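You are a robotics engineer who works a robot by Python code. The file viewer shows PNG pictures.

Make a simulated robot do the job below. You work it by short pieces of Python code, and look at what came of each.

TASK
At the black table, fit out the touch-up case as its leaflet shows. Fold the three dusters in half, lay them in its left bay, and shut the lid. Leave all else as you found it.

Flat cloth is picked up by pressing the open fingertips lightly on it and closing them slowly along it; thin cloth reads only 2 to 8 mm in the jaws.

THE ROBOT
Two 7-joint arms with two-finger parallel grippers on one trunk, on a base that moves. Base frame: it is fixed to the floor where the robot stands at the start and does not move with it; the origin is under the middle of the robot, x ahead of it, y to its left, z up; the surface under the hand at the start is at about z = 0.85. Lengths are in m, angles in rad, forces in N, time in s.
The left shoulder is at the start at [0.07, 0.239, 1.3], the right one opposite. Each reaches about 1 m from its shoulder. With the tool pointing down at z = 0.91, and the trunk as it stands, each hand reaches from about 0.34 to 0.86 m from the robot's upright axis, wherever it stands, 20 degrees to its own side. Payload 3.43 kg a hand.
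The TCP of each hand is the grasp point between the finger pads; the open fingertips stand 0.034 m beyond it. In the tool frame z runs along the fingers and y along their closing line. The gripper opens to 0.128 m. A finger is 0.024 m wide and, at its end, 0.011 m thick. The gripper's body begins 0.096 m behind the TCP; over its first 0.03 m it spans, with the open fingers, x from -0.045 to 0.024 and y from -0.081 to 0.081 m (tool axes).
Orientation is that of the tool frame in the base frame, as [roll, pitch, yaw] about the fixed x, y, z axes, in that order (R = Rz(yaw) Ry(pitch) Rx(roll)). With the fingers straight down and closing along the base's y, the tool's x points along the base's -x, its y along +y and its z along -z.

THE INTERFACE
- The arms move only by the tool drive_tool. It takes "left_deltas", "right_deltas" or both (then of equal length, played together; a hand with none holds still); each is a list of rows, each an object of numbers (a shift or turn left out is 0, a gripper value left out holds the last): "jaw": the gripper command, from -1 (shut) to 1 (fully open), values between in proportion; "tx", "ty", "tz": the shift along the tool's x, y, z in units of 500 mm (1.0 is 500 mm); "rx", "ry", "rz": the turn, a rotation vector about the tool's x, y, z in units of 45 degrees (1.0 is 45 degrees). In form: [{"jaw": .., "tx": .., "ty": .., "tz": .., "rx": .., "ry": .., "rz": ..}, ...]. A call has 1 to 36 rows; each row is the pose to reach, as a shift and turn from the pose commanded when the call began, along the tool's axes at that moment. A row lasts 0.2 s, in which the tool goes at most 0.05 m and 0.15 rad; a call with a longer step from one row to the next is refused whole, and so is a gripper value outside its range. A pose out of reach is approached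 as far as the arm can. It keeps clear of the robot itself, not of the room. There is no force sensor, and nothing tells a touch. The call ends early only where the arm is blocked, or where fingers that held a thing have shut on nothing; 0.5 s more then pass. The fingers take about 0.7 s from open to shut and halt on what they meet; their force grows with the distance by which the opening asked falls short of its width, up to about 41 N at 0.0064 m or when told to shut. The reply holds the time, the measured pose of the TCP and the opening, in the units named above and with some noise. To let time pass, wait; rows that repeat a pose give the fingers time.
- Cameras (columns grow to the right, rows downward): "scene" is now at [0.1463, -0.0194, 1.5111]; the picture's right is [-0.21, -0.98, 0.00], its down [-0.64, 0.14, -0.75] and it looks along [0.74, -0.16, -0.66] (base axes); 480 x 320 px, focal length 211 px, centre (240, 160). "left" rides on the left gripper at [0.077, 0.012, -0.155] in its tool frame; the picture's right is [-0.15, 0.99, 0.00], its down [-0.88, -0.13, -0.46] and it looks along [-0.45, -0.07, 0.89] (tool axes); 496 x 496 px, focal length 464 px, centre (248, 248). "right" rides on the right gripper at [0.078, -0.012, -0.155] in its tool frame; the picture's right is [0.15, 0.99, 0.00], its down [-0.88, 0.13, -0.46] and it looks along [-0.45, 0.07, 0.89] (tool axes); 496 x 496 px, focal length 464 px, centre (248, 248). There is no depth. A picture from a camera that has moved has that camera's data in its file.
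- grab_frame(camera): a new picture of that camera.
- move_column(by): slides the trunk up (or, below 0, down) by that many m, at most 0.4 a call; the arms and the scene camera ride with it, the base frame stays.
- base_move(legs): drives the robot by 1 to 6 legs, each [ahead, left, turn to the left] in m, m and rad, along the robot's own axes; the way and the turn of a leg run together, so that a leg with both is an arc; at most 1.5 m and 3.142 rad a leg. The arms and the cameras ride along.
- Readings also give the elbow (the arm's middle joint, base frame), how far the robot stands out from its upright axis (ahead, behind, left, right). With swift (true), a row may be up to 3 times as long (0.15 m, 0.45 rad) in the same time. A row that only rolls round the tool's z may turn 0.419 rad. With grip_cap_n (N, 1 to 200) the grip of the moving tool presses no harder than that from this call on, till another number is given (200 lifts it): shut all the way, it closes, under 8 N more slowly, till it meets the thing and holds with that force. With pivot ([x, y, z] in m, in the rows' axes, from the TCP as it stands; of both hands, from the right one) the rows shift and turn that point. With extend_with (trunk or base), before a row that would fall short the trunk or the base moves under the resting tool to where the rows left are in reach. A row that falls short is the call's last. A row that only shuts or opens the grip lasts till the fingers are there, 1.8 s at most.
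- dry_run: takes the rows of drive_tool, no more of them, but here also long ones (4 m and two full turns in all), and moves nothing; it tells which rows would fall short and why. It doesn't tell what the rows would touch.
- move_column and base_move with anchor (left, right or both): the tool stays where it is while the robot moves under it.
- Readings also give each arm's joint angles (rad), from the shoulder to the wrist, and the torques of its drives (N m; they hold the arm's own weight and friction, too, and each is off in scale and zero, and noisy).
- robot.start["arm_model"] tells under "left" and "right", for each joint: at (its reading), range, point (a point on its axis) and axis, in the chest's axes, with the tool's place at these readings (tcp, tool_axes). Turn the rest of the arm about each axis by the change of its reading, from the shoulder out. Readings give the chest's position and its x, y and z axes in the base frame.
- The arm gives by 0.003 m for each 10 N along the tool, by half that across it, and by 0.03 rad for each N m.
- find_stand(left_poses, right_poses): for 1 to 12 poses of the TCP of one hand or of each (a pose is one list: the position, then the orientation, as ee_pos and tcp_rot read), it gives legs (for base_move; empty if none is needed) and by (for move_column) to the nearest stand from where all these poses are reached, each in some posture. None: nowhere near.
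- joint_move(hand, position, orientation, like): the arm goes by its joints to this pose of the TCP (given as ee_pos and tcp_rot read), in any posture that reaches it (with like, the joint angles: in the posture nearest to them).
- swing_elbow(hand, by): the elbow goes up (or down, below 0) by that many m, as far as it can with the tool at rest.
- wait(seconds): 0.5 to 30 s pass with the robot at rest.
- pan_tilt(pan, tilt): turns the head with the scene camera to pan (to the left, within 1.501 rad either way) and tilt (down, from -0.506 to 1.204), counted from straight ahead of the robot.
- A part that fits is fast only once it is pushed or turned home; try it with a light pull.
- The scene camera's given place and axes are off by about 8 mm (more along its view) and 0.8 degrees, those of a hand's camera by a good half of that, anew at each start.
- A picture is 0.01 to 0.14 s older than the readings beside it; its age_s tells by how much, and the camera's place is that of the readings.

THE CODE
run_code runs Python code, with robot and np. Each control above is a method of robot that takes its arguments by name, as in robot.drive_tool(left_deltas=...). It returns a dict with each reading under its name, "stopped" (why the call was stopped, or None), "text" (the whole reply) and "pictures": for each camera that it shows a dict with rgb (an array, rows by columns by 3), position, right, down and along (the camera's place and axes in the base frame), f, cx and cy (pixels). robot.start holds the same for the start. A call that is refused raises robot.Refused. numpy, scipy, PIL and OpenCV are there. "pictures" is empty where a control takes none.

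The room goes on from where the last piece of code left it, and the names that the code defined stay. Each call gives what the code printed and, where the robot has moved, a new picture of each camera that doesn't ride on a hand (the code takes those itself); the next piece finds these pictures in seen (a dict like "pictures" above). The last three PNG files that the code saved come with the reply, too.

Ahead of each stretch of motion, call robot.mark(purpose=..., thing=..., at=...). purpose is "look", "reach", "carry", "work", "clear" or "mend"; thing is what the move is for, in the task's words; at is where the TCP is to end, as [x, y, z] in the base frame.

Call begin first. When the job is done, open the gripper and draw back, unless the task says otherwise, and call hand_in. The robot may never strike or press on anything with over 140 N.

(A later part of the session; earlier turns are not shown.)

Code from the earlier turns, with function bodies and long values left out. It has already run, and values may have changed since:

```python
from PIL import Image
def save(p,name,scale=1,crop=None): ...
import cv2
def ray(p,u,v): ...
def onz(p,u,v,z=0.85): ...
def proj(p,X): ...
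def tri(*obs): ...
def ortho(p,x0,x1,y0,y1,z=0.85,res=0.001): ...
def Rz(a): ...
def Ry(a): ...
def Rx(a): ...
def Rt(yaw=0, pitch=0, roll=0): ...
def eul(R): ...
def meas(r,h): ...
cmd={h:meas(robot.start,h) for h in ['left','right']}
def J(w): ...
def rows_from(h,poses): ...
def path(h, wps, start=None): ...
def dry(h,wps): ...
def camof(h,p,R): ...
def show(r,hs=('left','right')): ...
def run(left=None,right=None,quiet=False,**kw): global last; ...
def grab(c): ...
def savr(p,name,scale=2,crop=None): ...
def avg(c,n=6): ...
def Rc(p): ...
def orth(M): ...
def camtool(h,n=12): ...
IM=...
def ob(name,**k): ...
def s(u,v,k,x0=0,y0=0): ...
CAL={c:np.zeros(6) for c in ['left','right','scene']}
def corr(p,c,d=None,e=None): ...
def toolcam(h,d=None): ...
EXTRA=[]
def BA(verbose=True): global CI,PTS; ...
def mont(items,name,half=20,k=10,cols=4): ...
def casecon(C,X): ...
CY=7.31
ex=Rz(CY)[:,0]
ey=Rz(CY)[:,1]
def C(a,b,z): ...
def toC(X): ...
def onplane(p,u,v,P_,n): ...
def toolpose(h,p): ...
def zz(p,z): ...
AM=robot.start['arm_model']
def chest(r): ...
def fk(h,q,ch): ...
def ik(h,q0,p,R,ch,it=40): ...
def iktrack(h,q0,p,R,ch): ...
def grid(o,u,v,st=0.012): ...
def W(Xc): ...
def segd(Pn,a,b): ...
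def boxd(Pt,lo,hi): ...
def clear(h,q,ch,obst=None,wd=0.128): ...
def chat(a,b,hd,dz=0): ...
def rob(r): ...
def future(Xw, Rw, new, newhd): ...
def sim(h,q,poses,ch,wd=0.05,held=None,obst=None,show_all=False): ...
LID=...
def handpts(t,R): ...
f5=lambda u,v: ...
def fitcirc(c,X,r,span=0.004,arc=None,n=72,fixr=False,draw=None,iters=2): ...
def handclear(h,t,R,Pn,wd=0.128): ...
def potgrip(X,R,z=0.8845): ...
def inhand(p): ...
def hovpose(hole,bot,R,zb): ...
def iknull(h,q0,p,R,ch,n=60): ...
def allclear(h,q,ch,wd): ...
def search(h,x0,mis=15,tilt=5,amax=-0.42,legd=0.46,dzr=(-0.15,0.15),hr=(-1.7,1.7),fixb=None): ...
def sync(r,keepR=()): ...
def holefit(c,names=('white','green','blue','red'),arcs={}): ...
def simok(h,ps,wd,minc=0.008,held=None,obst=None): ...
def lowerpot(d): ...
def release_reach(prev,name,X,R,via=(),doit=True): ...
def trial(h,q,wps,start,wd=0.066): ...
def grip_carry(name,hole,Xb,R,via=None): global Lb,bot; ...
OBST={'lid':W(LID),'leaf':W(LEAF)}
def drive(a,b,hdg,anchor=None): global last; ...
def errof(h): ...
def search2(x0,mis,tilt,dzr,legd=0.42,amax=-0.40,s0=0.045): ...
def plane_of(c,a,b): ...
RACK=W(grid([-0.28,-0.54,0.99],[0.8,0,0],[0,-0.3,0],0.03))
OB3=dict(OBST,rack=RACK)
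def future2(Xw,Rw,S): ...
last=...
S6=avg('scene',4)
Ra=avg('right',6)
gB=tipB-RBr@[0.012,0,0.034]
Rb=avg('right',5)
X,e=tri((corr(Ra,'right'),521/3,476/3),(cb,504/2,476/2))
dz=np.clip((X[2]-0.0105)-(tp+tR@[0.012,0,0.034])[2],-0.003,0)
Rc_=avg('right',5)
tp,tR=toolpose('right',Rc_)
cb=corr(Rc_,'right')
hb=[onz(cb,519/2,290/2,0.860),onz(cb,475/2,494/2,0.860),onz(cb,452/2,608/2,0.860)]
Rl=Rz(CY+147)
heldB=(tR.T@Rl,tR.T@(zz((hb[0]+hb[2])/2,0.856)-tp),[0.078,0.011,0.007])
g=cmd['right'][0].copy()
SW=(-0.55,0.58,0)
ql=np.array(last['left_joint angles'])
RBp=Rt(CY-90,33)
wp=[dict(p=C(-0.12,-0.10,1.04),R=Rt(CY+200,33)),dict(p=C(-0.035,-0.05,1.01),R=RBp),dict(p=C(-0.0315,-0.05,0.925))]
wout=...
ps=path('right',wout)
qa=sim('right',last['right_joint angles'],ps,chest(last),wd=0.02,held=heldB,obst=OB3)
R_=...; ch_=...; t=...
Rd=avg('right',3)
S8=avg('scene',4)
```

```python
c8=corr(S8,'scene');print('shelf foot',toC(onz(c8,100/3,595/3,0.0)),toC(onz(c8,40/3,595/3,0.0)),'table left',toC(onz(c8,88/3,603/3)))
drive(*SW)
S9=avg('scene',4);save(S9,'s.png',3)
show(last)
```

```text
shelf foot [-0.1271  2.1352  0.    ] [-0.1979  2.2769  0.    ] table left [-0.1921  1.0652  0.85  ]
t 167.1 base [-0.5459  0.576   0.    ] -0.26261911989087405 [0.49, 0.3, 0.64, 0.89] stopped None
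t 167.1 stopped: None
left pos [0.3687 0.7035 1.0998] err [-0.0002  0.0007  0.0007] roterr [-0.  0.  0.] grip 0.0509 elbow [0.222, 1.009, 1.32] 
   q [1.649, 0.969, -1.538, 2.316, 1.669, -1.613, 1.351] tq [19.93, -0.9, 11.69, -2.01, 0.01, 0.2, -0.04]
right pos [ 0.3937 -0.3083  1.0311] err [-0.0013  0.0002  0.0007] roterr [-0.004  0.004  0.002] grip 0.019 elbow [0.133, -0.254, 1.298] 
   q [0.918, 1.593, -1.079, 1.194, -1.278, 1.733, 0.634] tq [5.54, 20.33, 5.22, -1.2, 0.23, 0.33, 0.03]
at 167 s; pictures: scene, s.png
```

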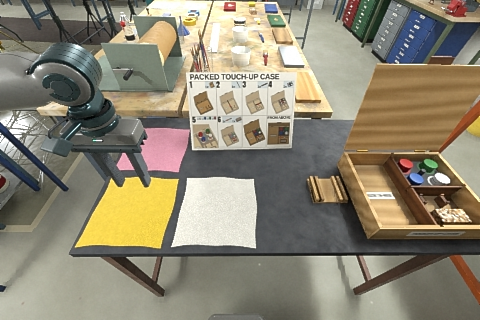

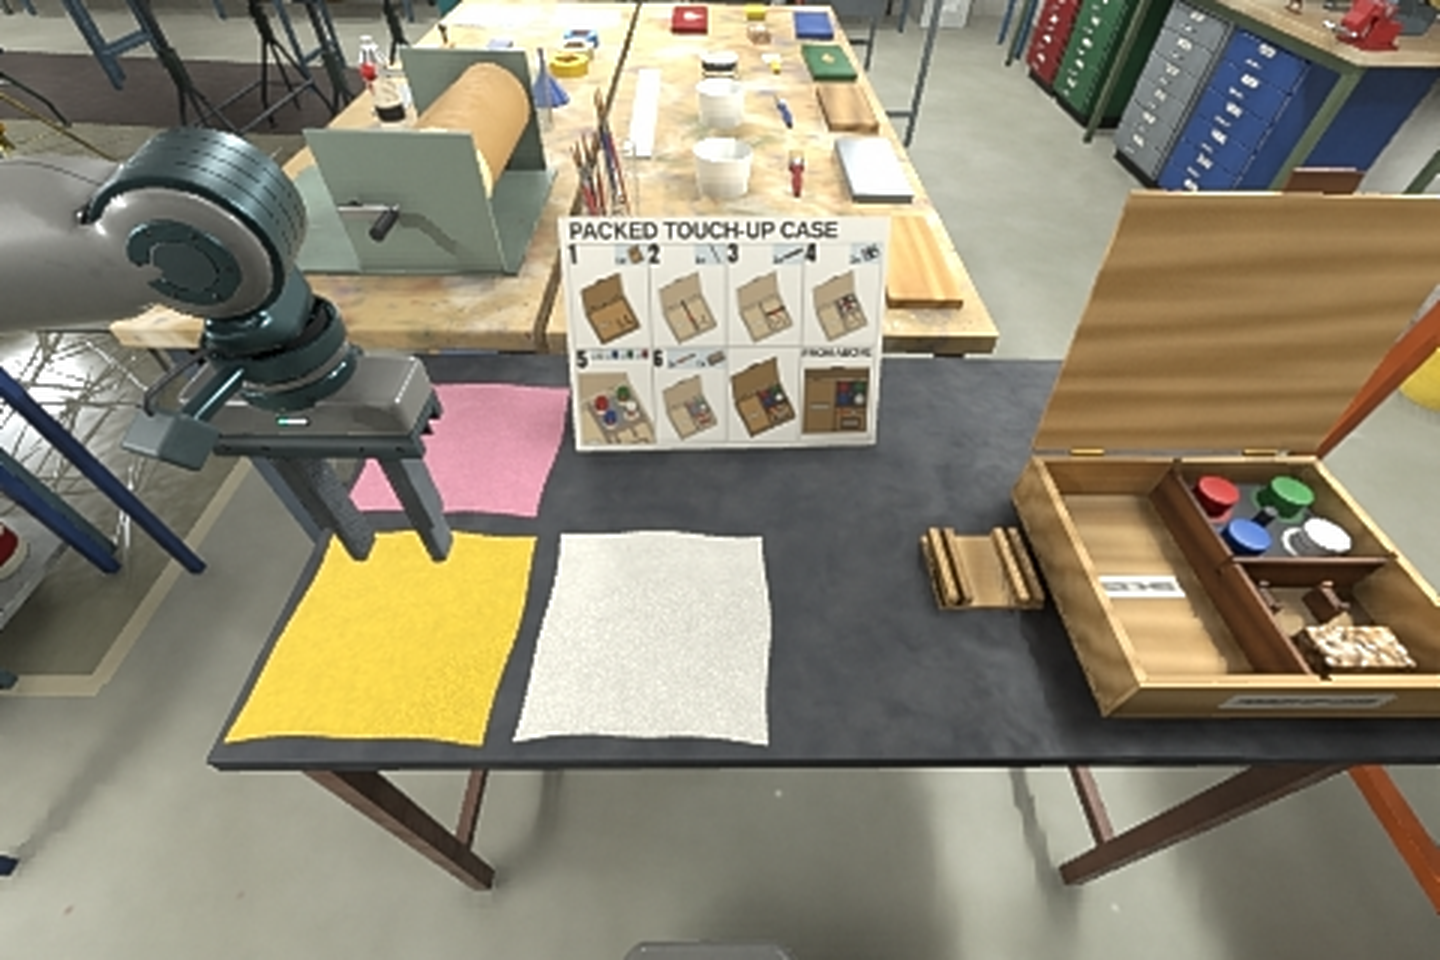

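```python
bc=np.array([-0.0212,0,0.0439])
RBp=Rt(CY-90,33)
hv=C(-0.0315,-0.086,0.901+0.011)-RBp@bc;print(toC(hv))
wp=[dict(p=C(-0.13,-0.11,1.04),R=Rt(CY+195,26)),dict(p=zz(hv,1.015)-0.01*ex,R=RBp),dict(p=zz(hv,0.975),v=0.025),dict(p=hv,v=0.018)]
ps=path('right',wp);simok('right',ps,0.02,obst=OB3);dry('right',ps)
run(right=ps)
Re=avg('right',8);save(Re,'r.png',3)
```

```text
[-0.0315 -0.0443  0.9373]
sim: ikerr 0.003 worst (0.118, 'lid', 'body', [-0.031, -0.044, 0.937]) [ 1.12  1.24 -1.44  1.77 -2.26  1.63 -0.98]
Traceback (most recent call last):
  File "code89", line 6, in <module>
    ps=path('right',wp);simok('right',ps,0.02,obst=OB3);dry('right',ps)
                        ~~~~~^^^^^^^^^^^^^^^^^^^^^^^^^^
  File "code54", line 9, in simok
    assert emax<0.002 and worst[0]>=minc,'path not safe'
           ^^^^^^^^^^^^^^^^^^^^^^^^^^^^^
AssertionError: path not safe
at 167 s; pictures: none, as the robot has not moved
```

```python
wp=[dict(p=C(-0.13,-0.10,1.035),R=Rt(CY+195,18)),dict(p=zz(hv,1.015)-0.01*ex,R=RBp),dict(p=zz(hv,0.975),v=0.025),dict(p=hv,v=0.018)]
ps=path('right',wp);qq=sim('right',last['right_joint angles'],ps,chest(last),wd=0.02,obst=OB3);simok('right',ps,0.02,obst=OB3);r=dry('right',ps)
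print('lowest brush point before the last descent',min(min((p+R@np.array(x))[2] for x in [[0.045,0,0.014],[-0.078,0,0.095]]) for p,R,j in ps[:-5]))
if 'every row is in reach' in r['text']:
    run(right=ps)
    Re=avg('right',8);save(Re,'r.png',3)
```

```text
ikerr 0.0 {'lid': ('body', 0.118, [-0.031, -0.044, 0.937]), 'leaf': ('cam', 0.373, [-0.031, -0.044, 0.937]), 'rack': ('cam', 0.277, [-0.195, -0.171, 1.031])} [ 0.97  1.22 -1.24  1.77 -2.3   1.68 -1.02]
sim: ikerr 0.0 worst (0.118, 'lid', 'body', [-0.031, -0.044, 0.937]) [ 0.97  1.22 -1.24  1.77 -2.3   1.68 -1.02]
every row is in reach
lowest brush point before the last descent 0.9687529565132063
t 172.7 stopped: None
right pos [ 0.5463 -0.154   0.9366] err [-0.001  -0.0003 -0.0007] roterr [ 0.003 -0.003  0.002] grip 0.019 elbow [0.248, -0.204, 1.208] 
   q [0.949, 1.234, -1.22, 1.789, -2.311, 1.688, -1.011] tq [10.66, 14.71, 6.01, 2.89, -0.62, 0.18, 0.15]
at 173 s; pictures: scene, r.png
```

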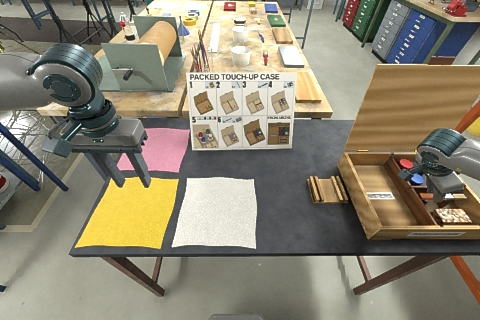

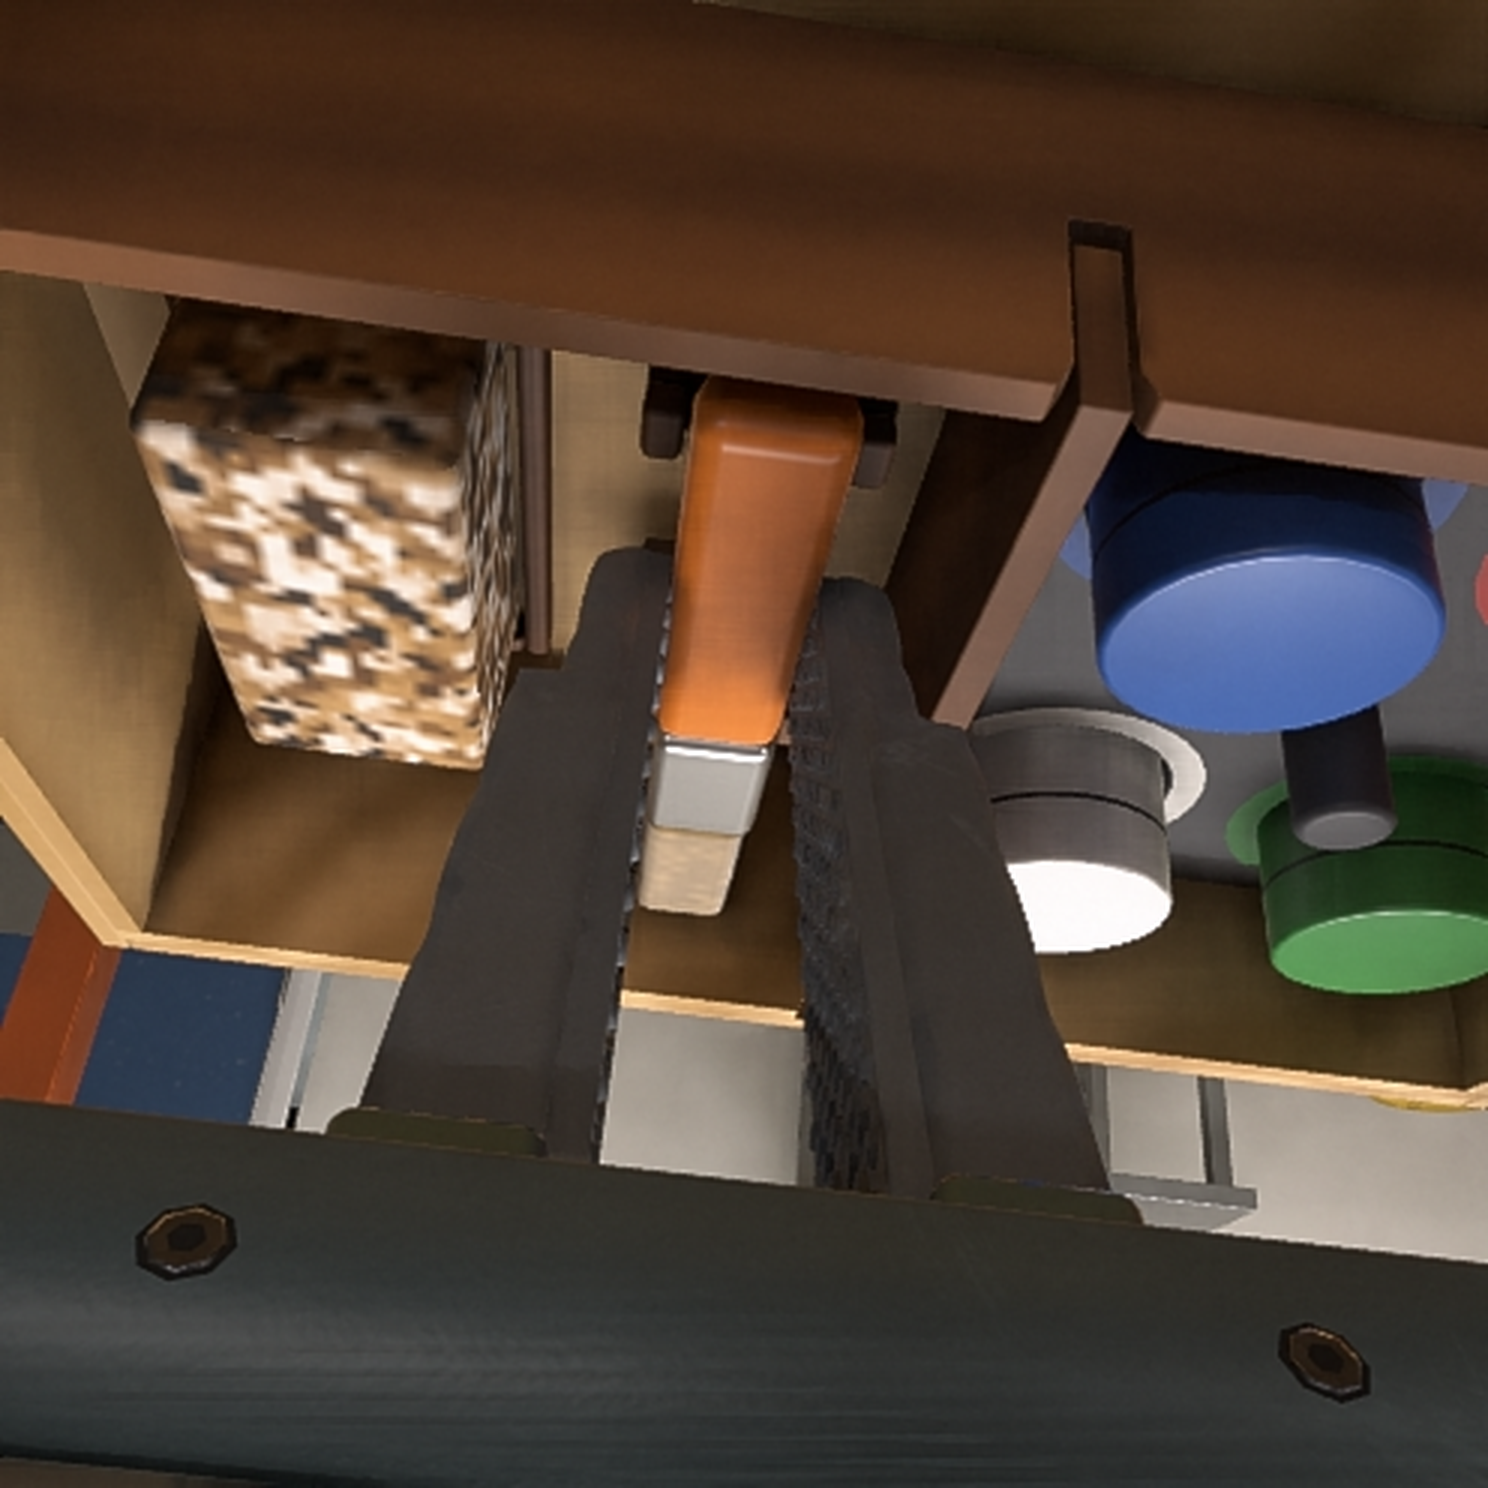

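```python
c=corr(Re,'right');tp,tR=toolpose('right',Re)
l1=toC(onz(c,640/3,440/3,0.8945));l2=toC(onz(c,893/3,466/3,0.8945));print('rest1 outer',l1,l2)
print('divider near edge',[toC(onz(c,u/3,v/3,0.915)) for u,v in [(1081,403),(933,720)]],'front wall',toC(onz(c,141/3,930/3,0.926)))
zt=(tp+tR@bc)[2];print(zt)
E=[toC(onz(c,u/3,v/3,zt)) for u,v in [(779,432),(713,741),(679,912)]];print('brush',E)
print('centre',toC(tp+tR@bc),toC(tp+tR@[0.0382,0,0.0053]),toC(tp+tR@[-0.0831,0,0.0841]))
```

```text
rest1 outer [-0.0492 -0.0395  0.8945] [-0.0148 -0.0375  0.8945]
divider near edge [array([-0.0019, -0.0005,  0.915 ]), array([-0.0017, -0.0681,  0.915 ])] front wall [-0.1397 -0.1697  0.926 ]
0.9118849409052989
brush [array([-0.0324, -0.0149,  0.9119]), array([-0.0328, -0.0882,  0.9119]), array([-0.0327, -0.1609,  0.9119])]
centre [-0.0325 -0.0865  0.9119] [-0.0324 -0.0156  0.9116] [-0.0327 -0.1603  0.9122]
at 173 s; pictures: none, as the robot has not moved
```

```python
p1=cmd['right'][0]+0.0007*ex
run(right=[dict(p=p1-[0,0,0.0125],v=0.004)])
Rf=avg('right',6);tp,tR=toolpose('right',Rf);print('top',toC(tp+tR@bc));save(Rf,'r.png',3)
```

```text
t 173.7 stopped: None
right pos [ 0.5471 -0.1541  0.9255] err [-0.0009 -0.0005  0.0007] roterr [ 0.    -0.007  0.001] grip 0.019 elbow [0.25, -0.202, 1.204] 
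   q [0.934, 1.223, -1.227, 1.775, -2.327, 1.67, -1.0] tq [10.0, 13.92, 5.24, 2.52, -0.18, 0.14, 0.14]
top [-0.0319 -0.0867  0.901 ]
at 174 s; pictures: scene, r.png
```

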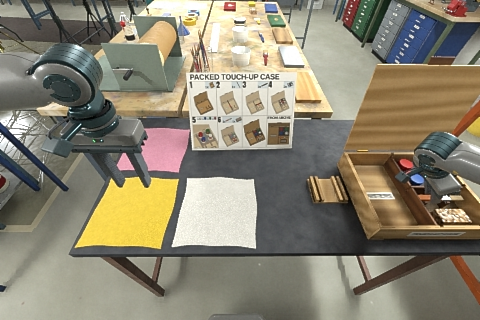

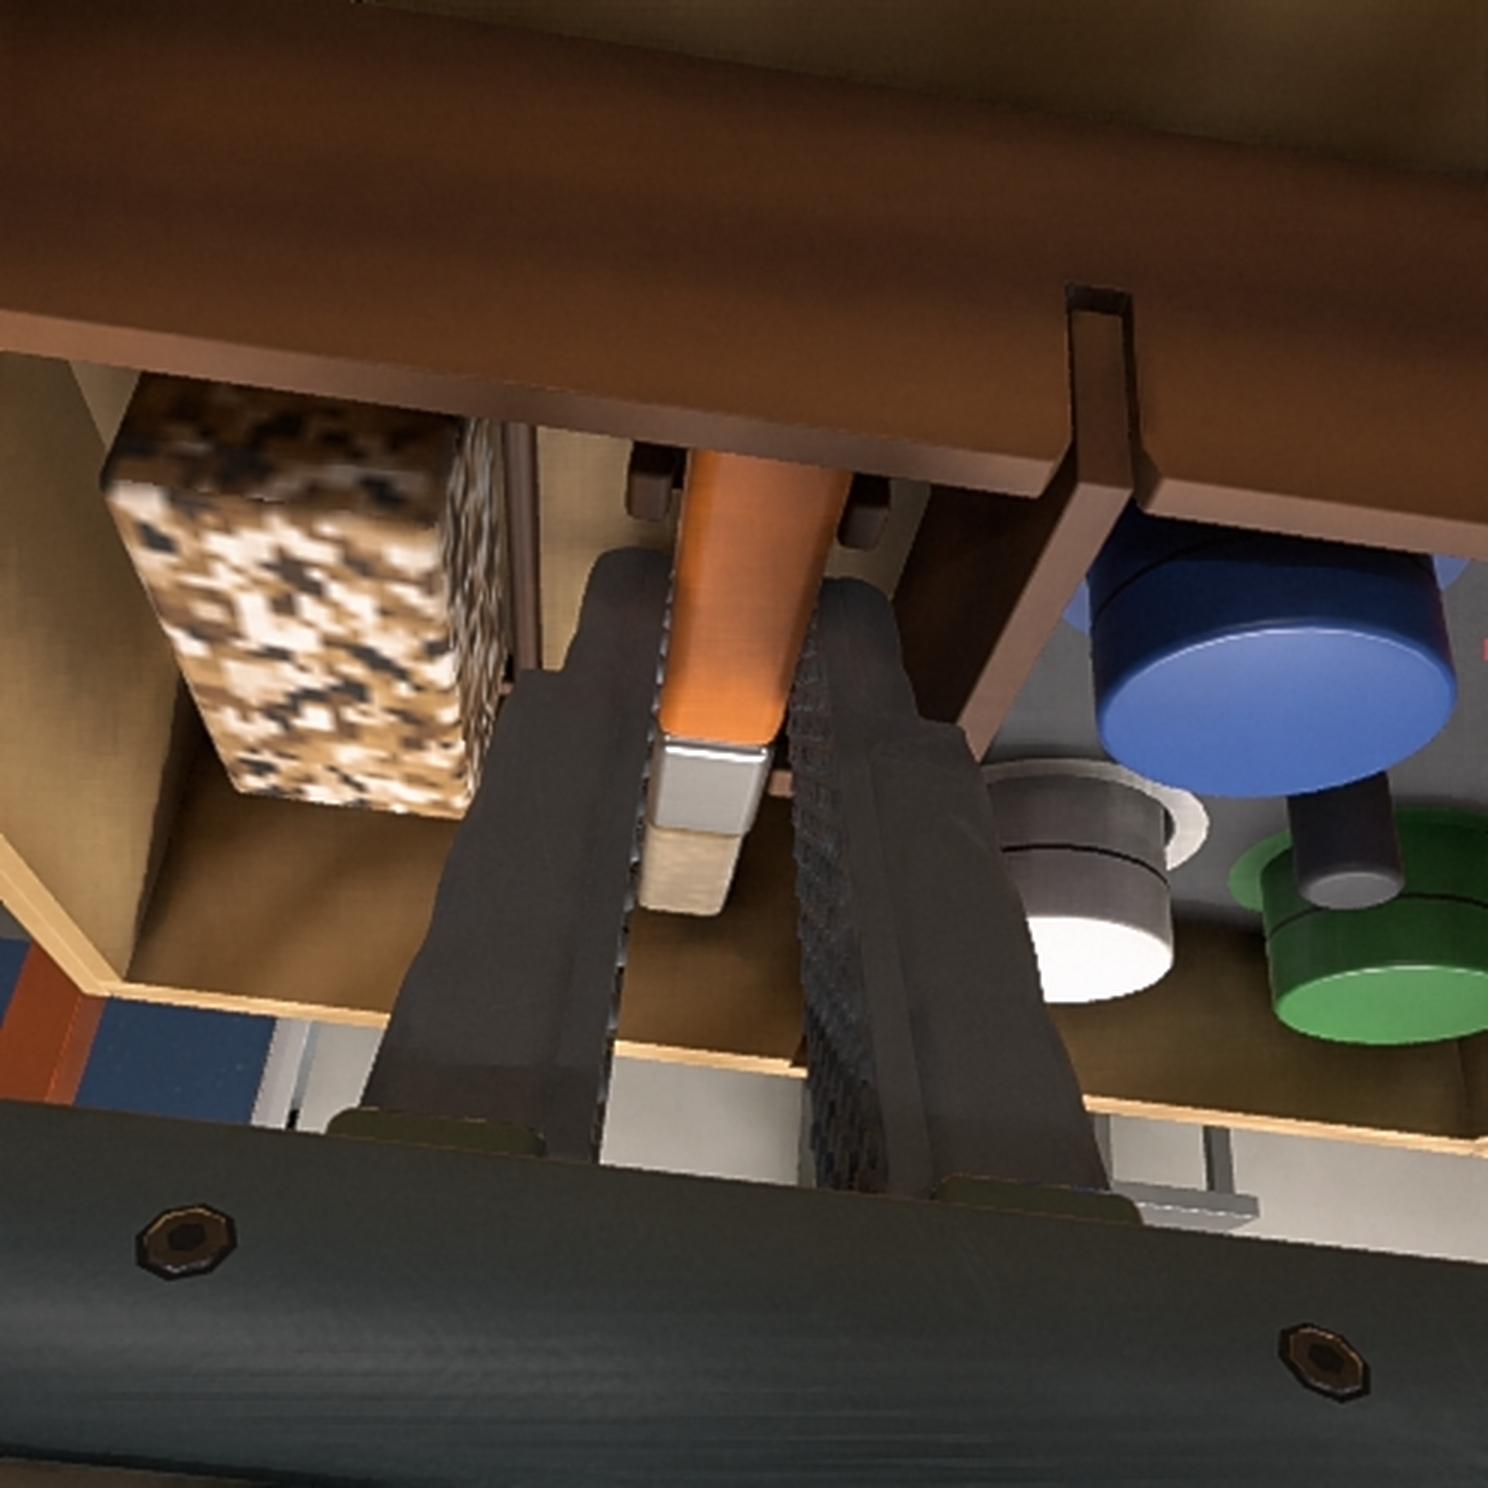

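```python
p1=cmd['right'][0].copy()
robot.mark(purpose="clear",thing="brush",at=(zz(p1,1.02)+0.06*ey).tolist())
run(right=[dict(p=p1+[0,0,0.001],j=J(0.027)),dict(n=1),dict(p=zz(p1,0.965)+0.01*ey,v=0.02),dict(p=zz(p1,1.03)+0.06*ey,R=Rt(CY-85,15))])
Rg=avg('right',6);save(Rg,'r.png',2)
def orthoC(c,a0,a1,b0,b1,z=0.851,res=0.001):
    A,B=np.meshgrid(np.arange(a1,a0,-res),np.arange(b1,b0,-res),indexing='ij')
    uv=proj(c,W(np.stack([A,B,np.full_like(A,z)],-1))).astype(np.float32)
    return cv2.remap(np.asarray(c['rgb']).clip(0,255).astype(np.uint8),uv[...,0]-0.5,uv[...,1]-0.5,cv2.INTER_CUBIC)
IM['S9']=(S9,'scene');IM['S8']=(S8,'scene');IM['S6']=(S6,'scene')
ob('D',S9=s(876,443,3),S8=s(814,551,3),S6=s(543,457,3));ob('cBL',S9=s(1030,456,3),S8=s(950,646,3),S6=s(659,464,3));ob('cBR',S9=s(1319,458,3),S8=s(1396,818,3),S6=s(950,457,3))
ob('leafTR',S9=s(888,216,3),S8=s(886,311,3),S6=s(511,224,3));ob('leafTL',S9=s(559,218,3),S8=s(553,225,3));ob('leafBL',S9=s(577,450,3),S8=s(525,452,3),L1=(496-175/3,496-1383/3))
ob('lidTL',S9=s(1131,192,3),S8=s(1100,359,3),S6=s(643,196,3))
ob('w1',S9=s(763,536,3),S8=s(625,605,3),S6=s(379,561,3),S4=s(452,627,3));ob('w2',S9=s(561,534,3),S8=s(456,528,3),S6=s(162,567,3),S4=s(224,623,3))
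ob('w3',S9=s(512,741,3),S8=s(277,702,3),S6=s(13,796,3),S4=s(66,891,3));ob('w4',S9=s(768,745,3),S8=s(471,825,3),S6=s(295,786,3),S4=s(365,895,3))
EXTRA[:]=[casecon,lambda Cc,X:[(X[n][2]-0.851)/0.001 for n in ['w1','w2','w3','w4']]]
CALold={k:v.copy() for k,v in CAL.items()};BA(False);print(CAL)
for n in ['w1','w2','w3','w4','leafTL','leafBL','lidTL','lidTR']: print(n,toC(PTS[n]))
Image.fromarray(orthoC(CI['S9'],-0.25,0.45,0.4,1.15,res=0.0006)).save('o.png')
```

```text
t 176.3 stopped: None
right pos [ 0.539  -0.0939  1.0294] err [-0.0014  0.0002 -0.0006] roterr [-0.001 -0.005  0.001] grip 0.0269 elbow [0.238, -0.216, 1.243] 
   q [1.068, 1.299, -1.063, 1.881, -1.936, 1.74, -1.143] tq [10.68, 11.49, 6.67, 1.2, -0.25, 0.12, 0.09]
{'left': array([-0.0006,  0.004 ,  0.0023,  0.0078,  0.002 ,  0.0028]), 'right': array([ 0.0022, -0.0023,  0.001 , -0.0051, -0.0024,  0.0019]), 'scene': array([-0.0042,  0.0004,  0.0128,  0.0162,  0.014 , -0.0083])}
w1 [0.0766 0.5175 0.8513]
w2 [0.0783 0.7687 0.8514]
w3 [-0.1741  0.7732  0.851 ]
w4 [-0.1772  0.5214  0.8506]
leafTL [0.3758 0.773  1.1135]
leafBL [0.225  0.7661 0.8534]
lidTL [0.2125 0.1776 1.2251]
lidTR [ 0.2122 -0.1843  1.2261]
at 176 s; pictures: scene, r.png, o.png
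```

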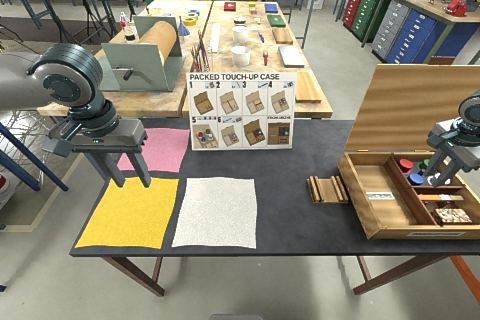

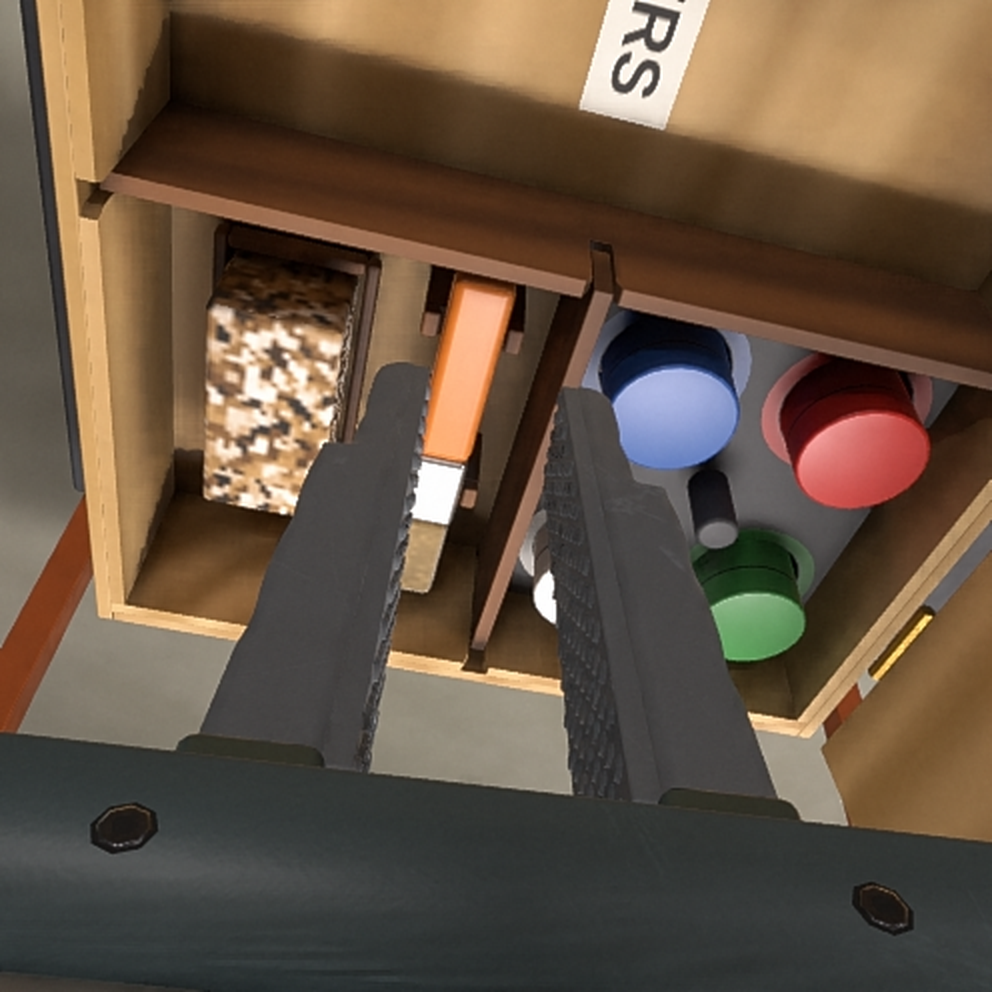

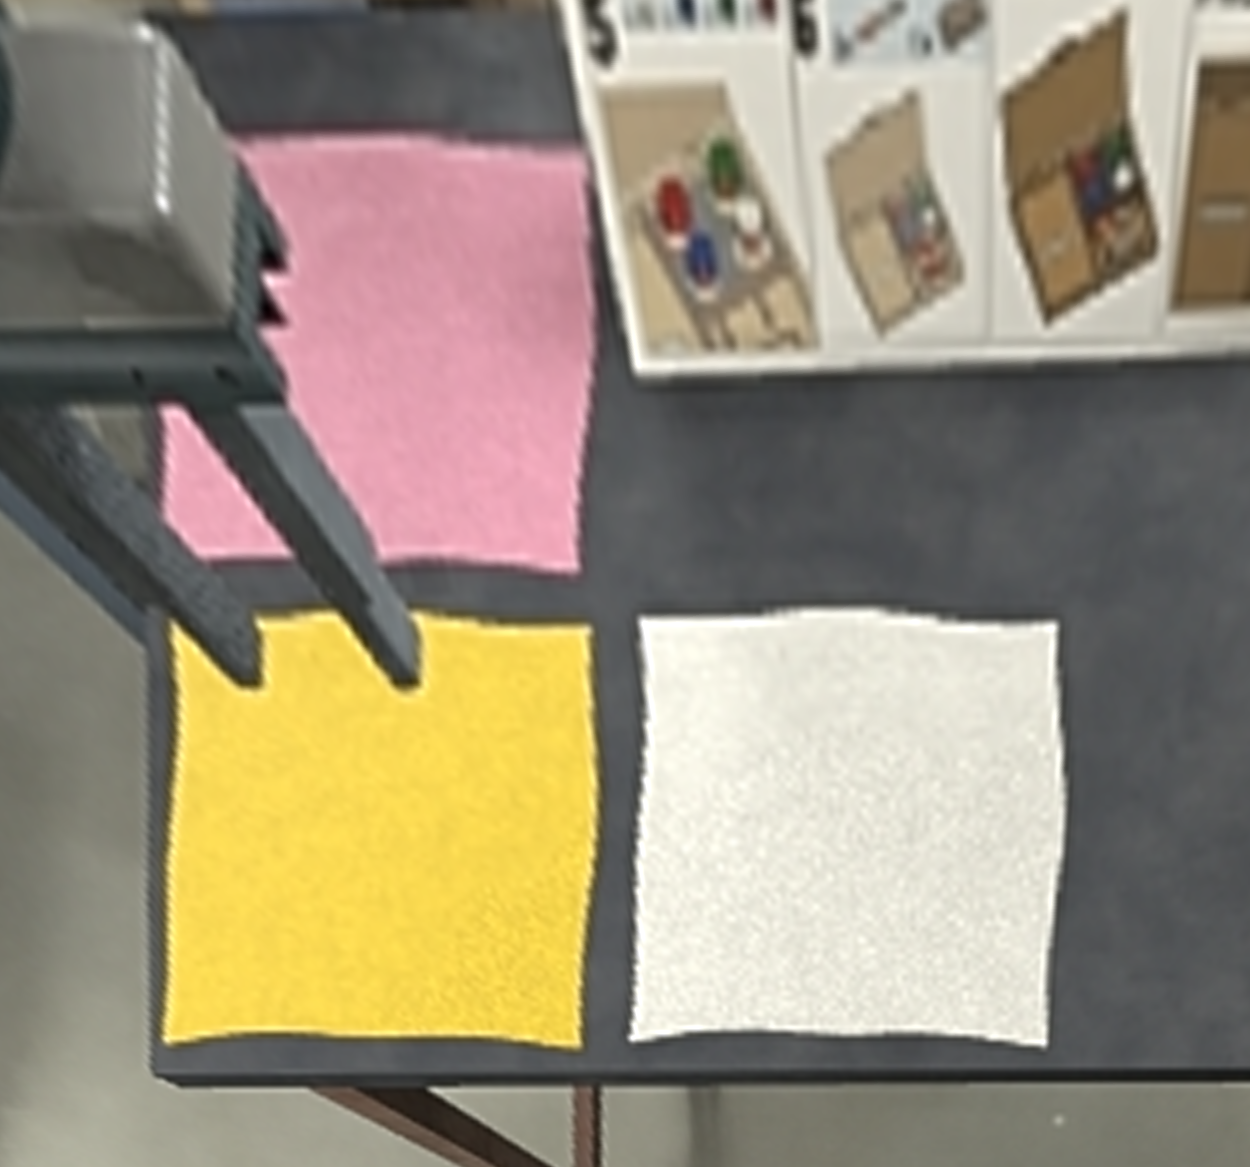

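```python
LEAF=np.vstack([grid([0.243,0.344,0.853],[-0.018,0.424,0],[0.148,0.006,0.262],0.01)]);OBST={'lid':W(LID),'leaf':W(LEAF)};OB3=dict(OBST,rack=RACK)
def bodypts(h,q,ch):
    t,R,pts,_=fk(h,q,ch);sg=1 if h=='left' else -1
    def box(lo,hi):
        g=[np.linspace(a,b,4) for a,b in zip(lo,hi)];return np.stack(np.meshgrid(*g),-1).reshape(-1,3)
    Pn=np.vstack([box([-.045,-.081,-.16],[.026,.081,-.096]),box([.02,sg*.012-.025,-.2],[.11,sg*.012+.025,-.14]),box([-.065,-.035,-.17],[0,.035,-.10]),box([-.012,-.03,-.1],[.012,.03,.034])])@R.T+t
    caps=[(t-0.17*R[:,2],pts[5],0.055),(pts[5],pts[4],0.052),(pts[4],pts[3],0.06),(pts[3],pts[1],0.07)]
    return Pn,caps
def mutual(ql,qr,ch):
    Pl,cl=bodypts('left',ql,ch);Pr,cr=bodypts('right',qr,ch)
    d=[min(v[1] for v in clear('left',ql,ch,{'o':Pr},0.04).values()),min(v[1] for v in clear('right',qr,ch,{'o':Pl},0.04).values())]
    for a,b,r1 in cl:
        S=a+np.linspace(0,1,12)[:,None]*(b-a)
        for a2,b2,r2 in cr: d.append(segd(S,a2,b2).min()-r1-r2)
    return min(d)
def sim2(pl,pr,ch=None,ql=None,qr=None,wd=0.04):
    ch=ch or chest(last);ql=np.array(last['left_joint angles']) if ql is None else ql;qr=np.array(last['right_joint angles']) if qr is None else qr
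    n=max(len(pl),len(pr));pl=list(pl)+[pl[-1]]*(n-len(pl));pr=list(pr)+[pr[-1]]*(n-len(pr));em=0;mm=1;mc=(1,);mj=(9,)
    for a,b in zip(pl,pr):
        ql,e1=iktrack('left',ql,a[0],a[1],ch);qr,e2=iktrack('right',qr,b[0],b[1],ch);em=max(em,e1,e2);mm=min(mm,mutual(ql,qr,ch))
        for h,q in (('left',ql),('right',qr)):
            rg=np.array(AM[h]['range']);m=np.minimum(q-rg[:,0],rg[:,1]-q)
            if m.min()<mj[0]: mj=(round(m.min(),2),h,int(m.argmin()+1))
            for k,v in clear(h,q,ch,OB3,wd).items():
                if v[1]<mc[0]: mc=(v[1],h,k,v[0])
    print('ikerr',round(em,4),'mutual',round(mm,3),'clear',mc,'joint margin',mj,ql.round(1),qr.round(1));return ql,qr,em,mm,mc[0]
def dry2(pl,pr):
    n=max(len(pl),len(pr));pl=list(pl)+[pl[-1]]*(n-len(pl));pr=list(pr)+[pr[-1]]*(n-len(pr))
    idx=np.unique(np.linspace(0,n-1,min(n,36)).round().astype(int))
    r=robot.dry_run(left_deltas=rows_from('left',[pl[i] for i in idx]),right_deltas=rows_from('right',[pr[i] for i in idx]));print(r['text']);return 'every row is in reach' in r['text']
RV=Rt(CY)
FARp=C(0.063,0.6432,0);NEARp=C(-0.147,0.647,0)
pl=path('left',[dict(p=zz(FARp,1.0)+0.03*ey,R=RV,j=J(0.04),v=0.03),dict(p=zz(FARp,0.95),v=0.02)])
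pr=path('right',[dict(p=zz(NEARp,1.0)-0.04*ey,R=RV,j=J(0.04)),dict(p=zz(NEARp,0.95),v=0.025)])
ql,qr,*_=sim2(pl,pr);dry2(pl,pr)
print('down');ql,qr,*_=sim2(path('left',[dict(p=zz(FARp,0.883))],pl[-1]),path('right',[dict(p=zz(NEARp,0.883))],pr[-1]),None,ql,qr)
print('lift');R8_=Rt(CY,7)
ql,qr,*_=sim2(path('left',[dict(p=zz(FARp,1.09)+0.04*ex,R=R8_)],(zz(FARp,0.883),RV,0)),path('right',[dict(p=zz(NEARp,1.09)+0.04*ex,R=R8_)],(zz(NEARp,0.883),RV,0)),None,ql,qr)
for SP in [(-0.546,0.10,0),(-0.546,0.15,0)]:
    ch_=chat(*SP);Rl_=Rt(CY,7,22)
    mk=lambda a:path('left',[dict(p=C(a,0.15,1.0)),dict(p=C(a,0.035,0.90),R=Rl_)],(C(a,0.15,1.09),R8_,0))
    print('lay',SP);sim2(mk(0.10),mk(-0.11),ch_,ql,qr,0.01)
```

```text
ikerr 0.0 mutual 0.035 clear (0.151, 'right', 'lid', 'body') joint margin (np.float64(0.06), 'right', 6) [ 1.4  0.4 -1.7  1.6  1.4 -1.4  1.2] [ 1.1  0.1 -1.4  2.  -2.   1.9 -1.3]
every row is in reach
down
ikerr 0.0 mutual 0.035 clear (0.152, 'left', 'leaf', 'plug') joint margin (np.float64(0.2), 'right', 6) [ 1.3  0.4 -1.7  1.6  1.3 -1.4  1.2] [ 1.   0.1 -1.5  2.  -2.1  1.8 -1.4]
lift
ikerr 0.0001 mutual 0.033 clear (0.149, 'left', 'leaf', 'fing') joint margin (np.float64(0.03), 'right', 6) [ 1.6  0.4 -1.6  1.6  1.5 -1.5  1.2] [ 1.3  0.1 -1.3  2.  -1.8  2.  -1.3]
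lay (-0.546, 0.1, 0)
ikerr 0.0001 mutual 0.033 clear (0.013, 'left', 'lid', 'plug') joint margin (np.float64(0.05), 'right', 6) [ 1.4 -0.2 -1.8  1.   1.3 -1.6  1.3] [ 0.9  0.7 -1.4  2.3 -2.2  1.3 -1.7]
lay (-0.546, 0.15, 0)
ikerr 0.0001 mutual 0.033 clear (0.013, 'left', 'lid', 'plug') joint margin (np.float64(0.05), 'right', 6) [ 1.4 -0.3 -1.8  0.8  1.3 -1.6  1.2] [ 0.9  0.8 -1.3  2.3 -2.1  1.3 -1.8]
at 176 s; pictures: scene
```

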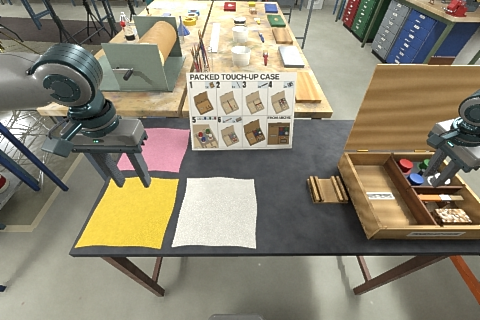

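```python
robot.mark(purpose="reach",thing="white duster",at=zz(NEARp,0.883).tolist())
run(left=pl,right=pr)
Lw=avg('left',6);Rw=avg('right',6);save(Lw,'l.png',2);save(Rw,'r.png',2)
```

```text
t 180.9 stopped: None
left pos [0.554  0.5406 0.9503] err [0.0005 0.0003 0.0003] roterr [0.    0.002 0.004] grip 0.0401 elbow [0.379, 0.828, 1.233] 
   q [1.419, 0.396, -1.639, 1.642, 1.417, -1.456, 1.26] tq [29.09, 0.1, 13.18, -0.16, 0.0, 0.08, 0.02]
right pos [0.3443 0.5167 0.9461] err [-0.0005 -0.0006 -0.0039] roterr [ 0.004 -0.002 -0.002] grip 0.0401 elbow [0.463, 0.202, 1.164] 
   q [1.257, 0.115, -1.593, 2.042, -1.88, 1.665, -1.23] tq [16.16, -2.37, 5.42, 3.95, 0.04, -0.08, 0.07]
at 181 s; pictures: scene, l.png, r.png
```

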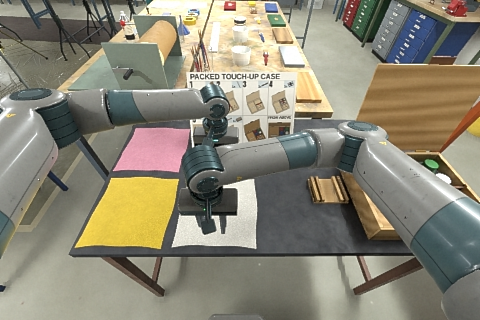

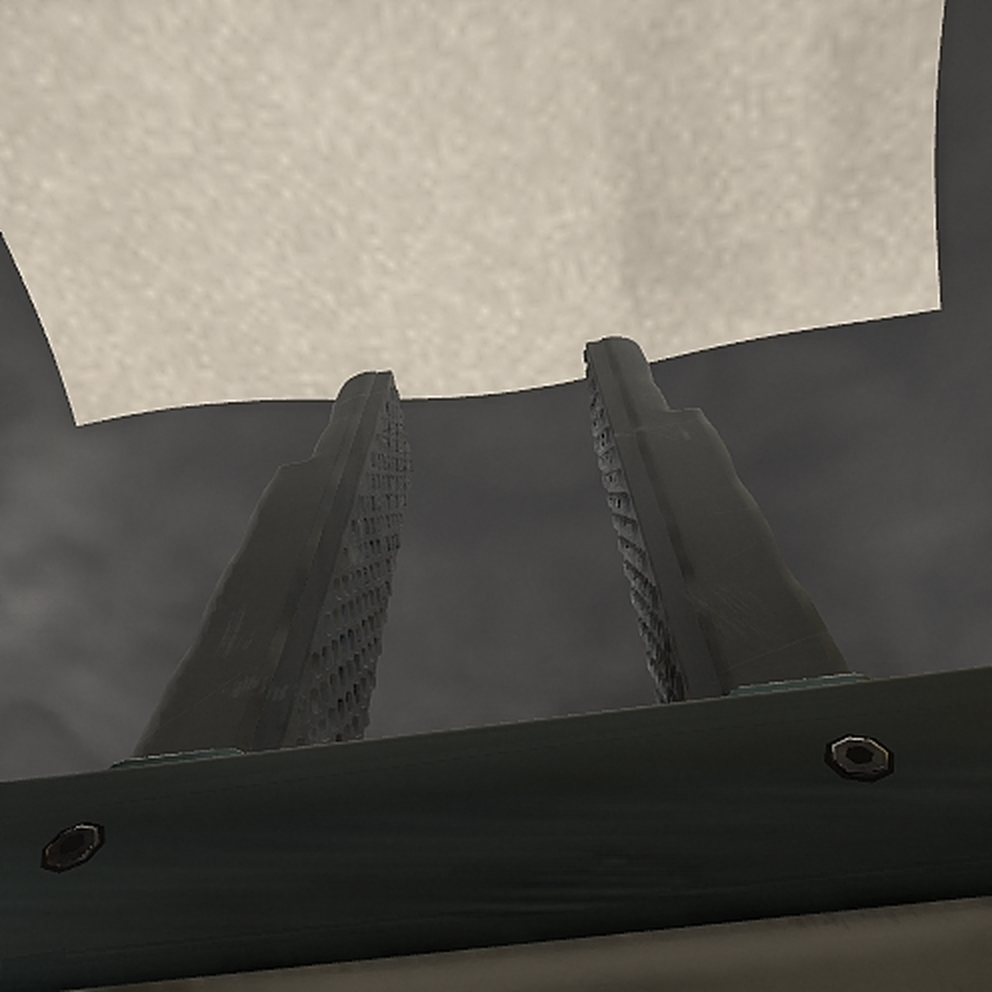

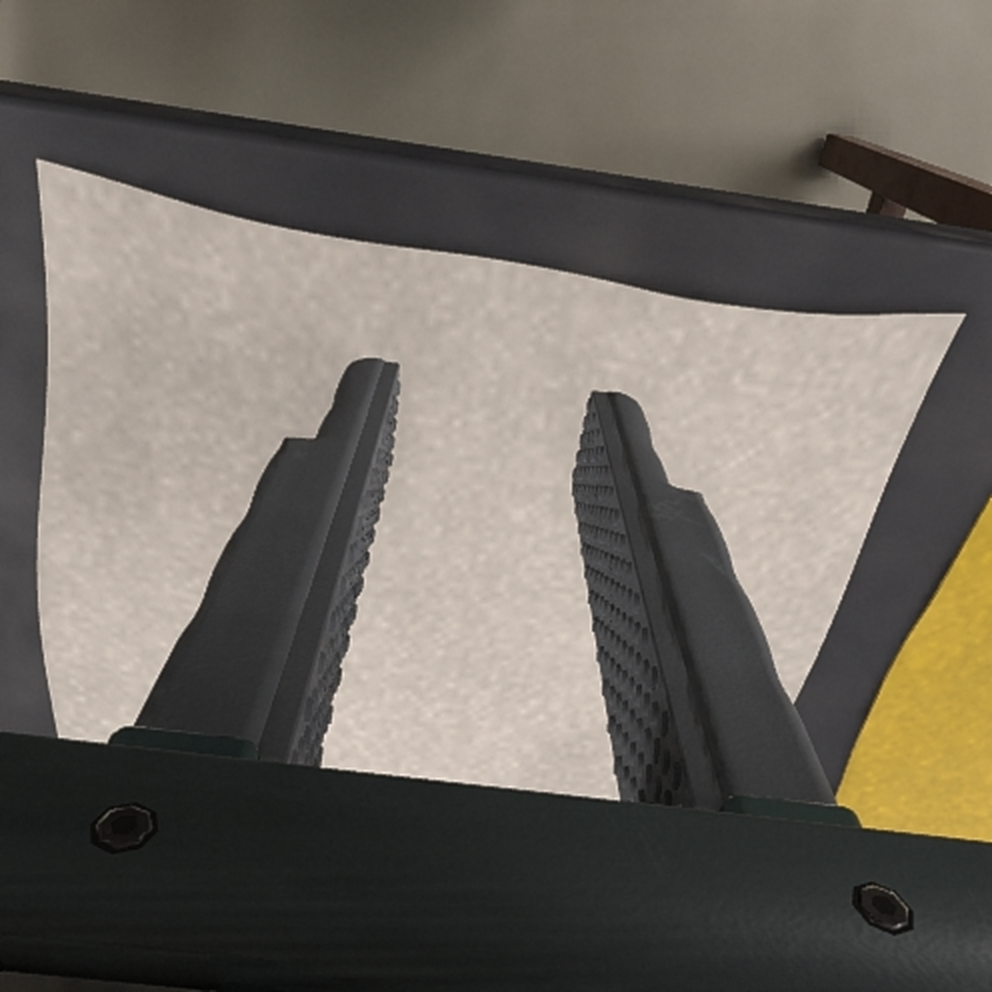

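```python
import inspect
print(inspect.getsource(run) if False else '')
print({k:(np.round(v[0],4) if isinstance(v,(list,tuple)) else v) for k,v in cmd.items()})
print(last['text'][:1500])
S=grab('scene'); Lw2=grab('left'); Rw2=grab('right')
save(S,'s.png',2); save(Lw2,'l.png',2); save(Rw2,'r.png',2)
```

```text
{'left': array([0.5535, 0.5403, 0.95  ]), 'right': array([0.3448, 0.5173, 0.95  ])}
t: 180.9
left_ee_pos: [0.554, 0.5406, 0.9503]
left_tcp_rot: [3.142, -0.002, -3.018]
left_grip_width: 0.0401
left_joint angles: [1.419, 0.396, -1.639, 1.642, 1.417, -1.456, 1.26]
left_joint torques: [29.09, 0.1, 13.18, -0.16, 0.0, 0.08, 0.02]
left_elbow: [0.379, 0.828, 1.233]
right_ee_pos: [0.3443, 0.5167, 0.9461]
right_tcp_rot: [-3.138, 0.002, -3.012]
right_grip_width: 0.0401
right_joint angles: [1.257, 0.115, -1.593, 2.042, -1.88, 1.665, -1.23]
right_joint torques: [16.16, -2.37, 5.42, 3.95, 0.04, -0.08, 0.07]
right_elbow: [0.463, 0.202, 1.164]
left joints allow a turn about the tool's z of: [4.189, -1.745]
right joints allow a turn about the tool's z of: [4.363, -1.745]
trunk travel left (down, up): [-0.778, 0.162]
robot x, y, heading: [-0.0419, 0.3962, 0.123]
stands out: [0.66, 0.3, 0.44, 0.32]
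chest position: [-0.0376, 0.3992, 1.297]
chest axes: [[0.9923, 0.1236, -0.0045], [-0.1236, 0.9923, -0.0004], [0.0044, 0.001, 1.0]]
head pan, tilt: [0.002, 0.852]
at 181 s; pictures: s.png, l.png, r.png
```

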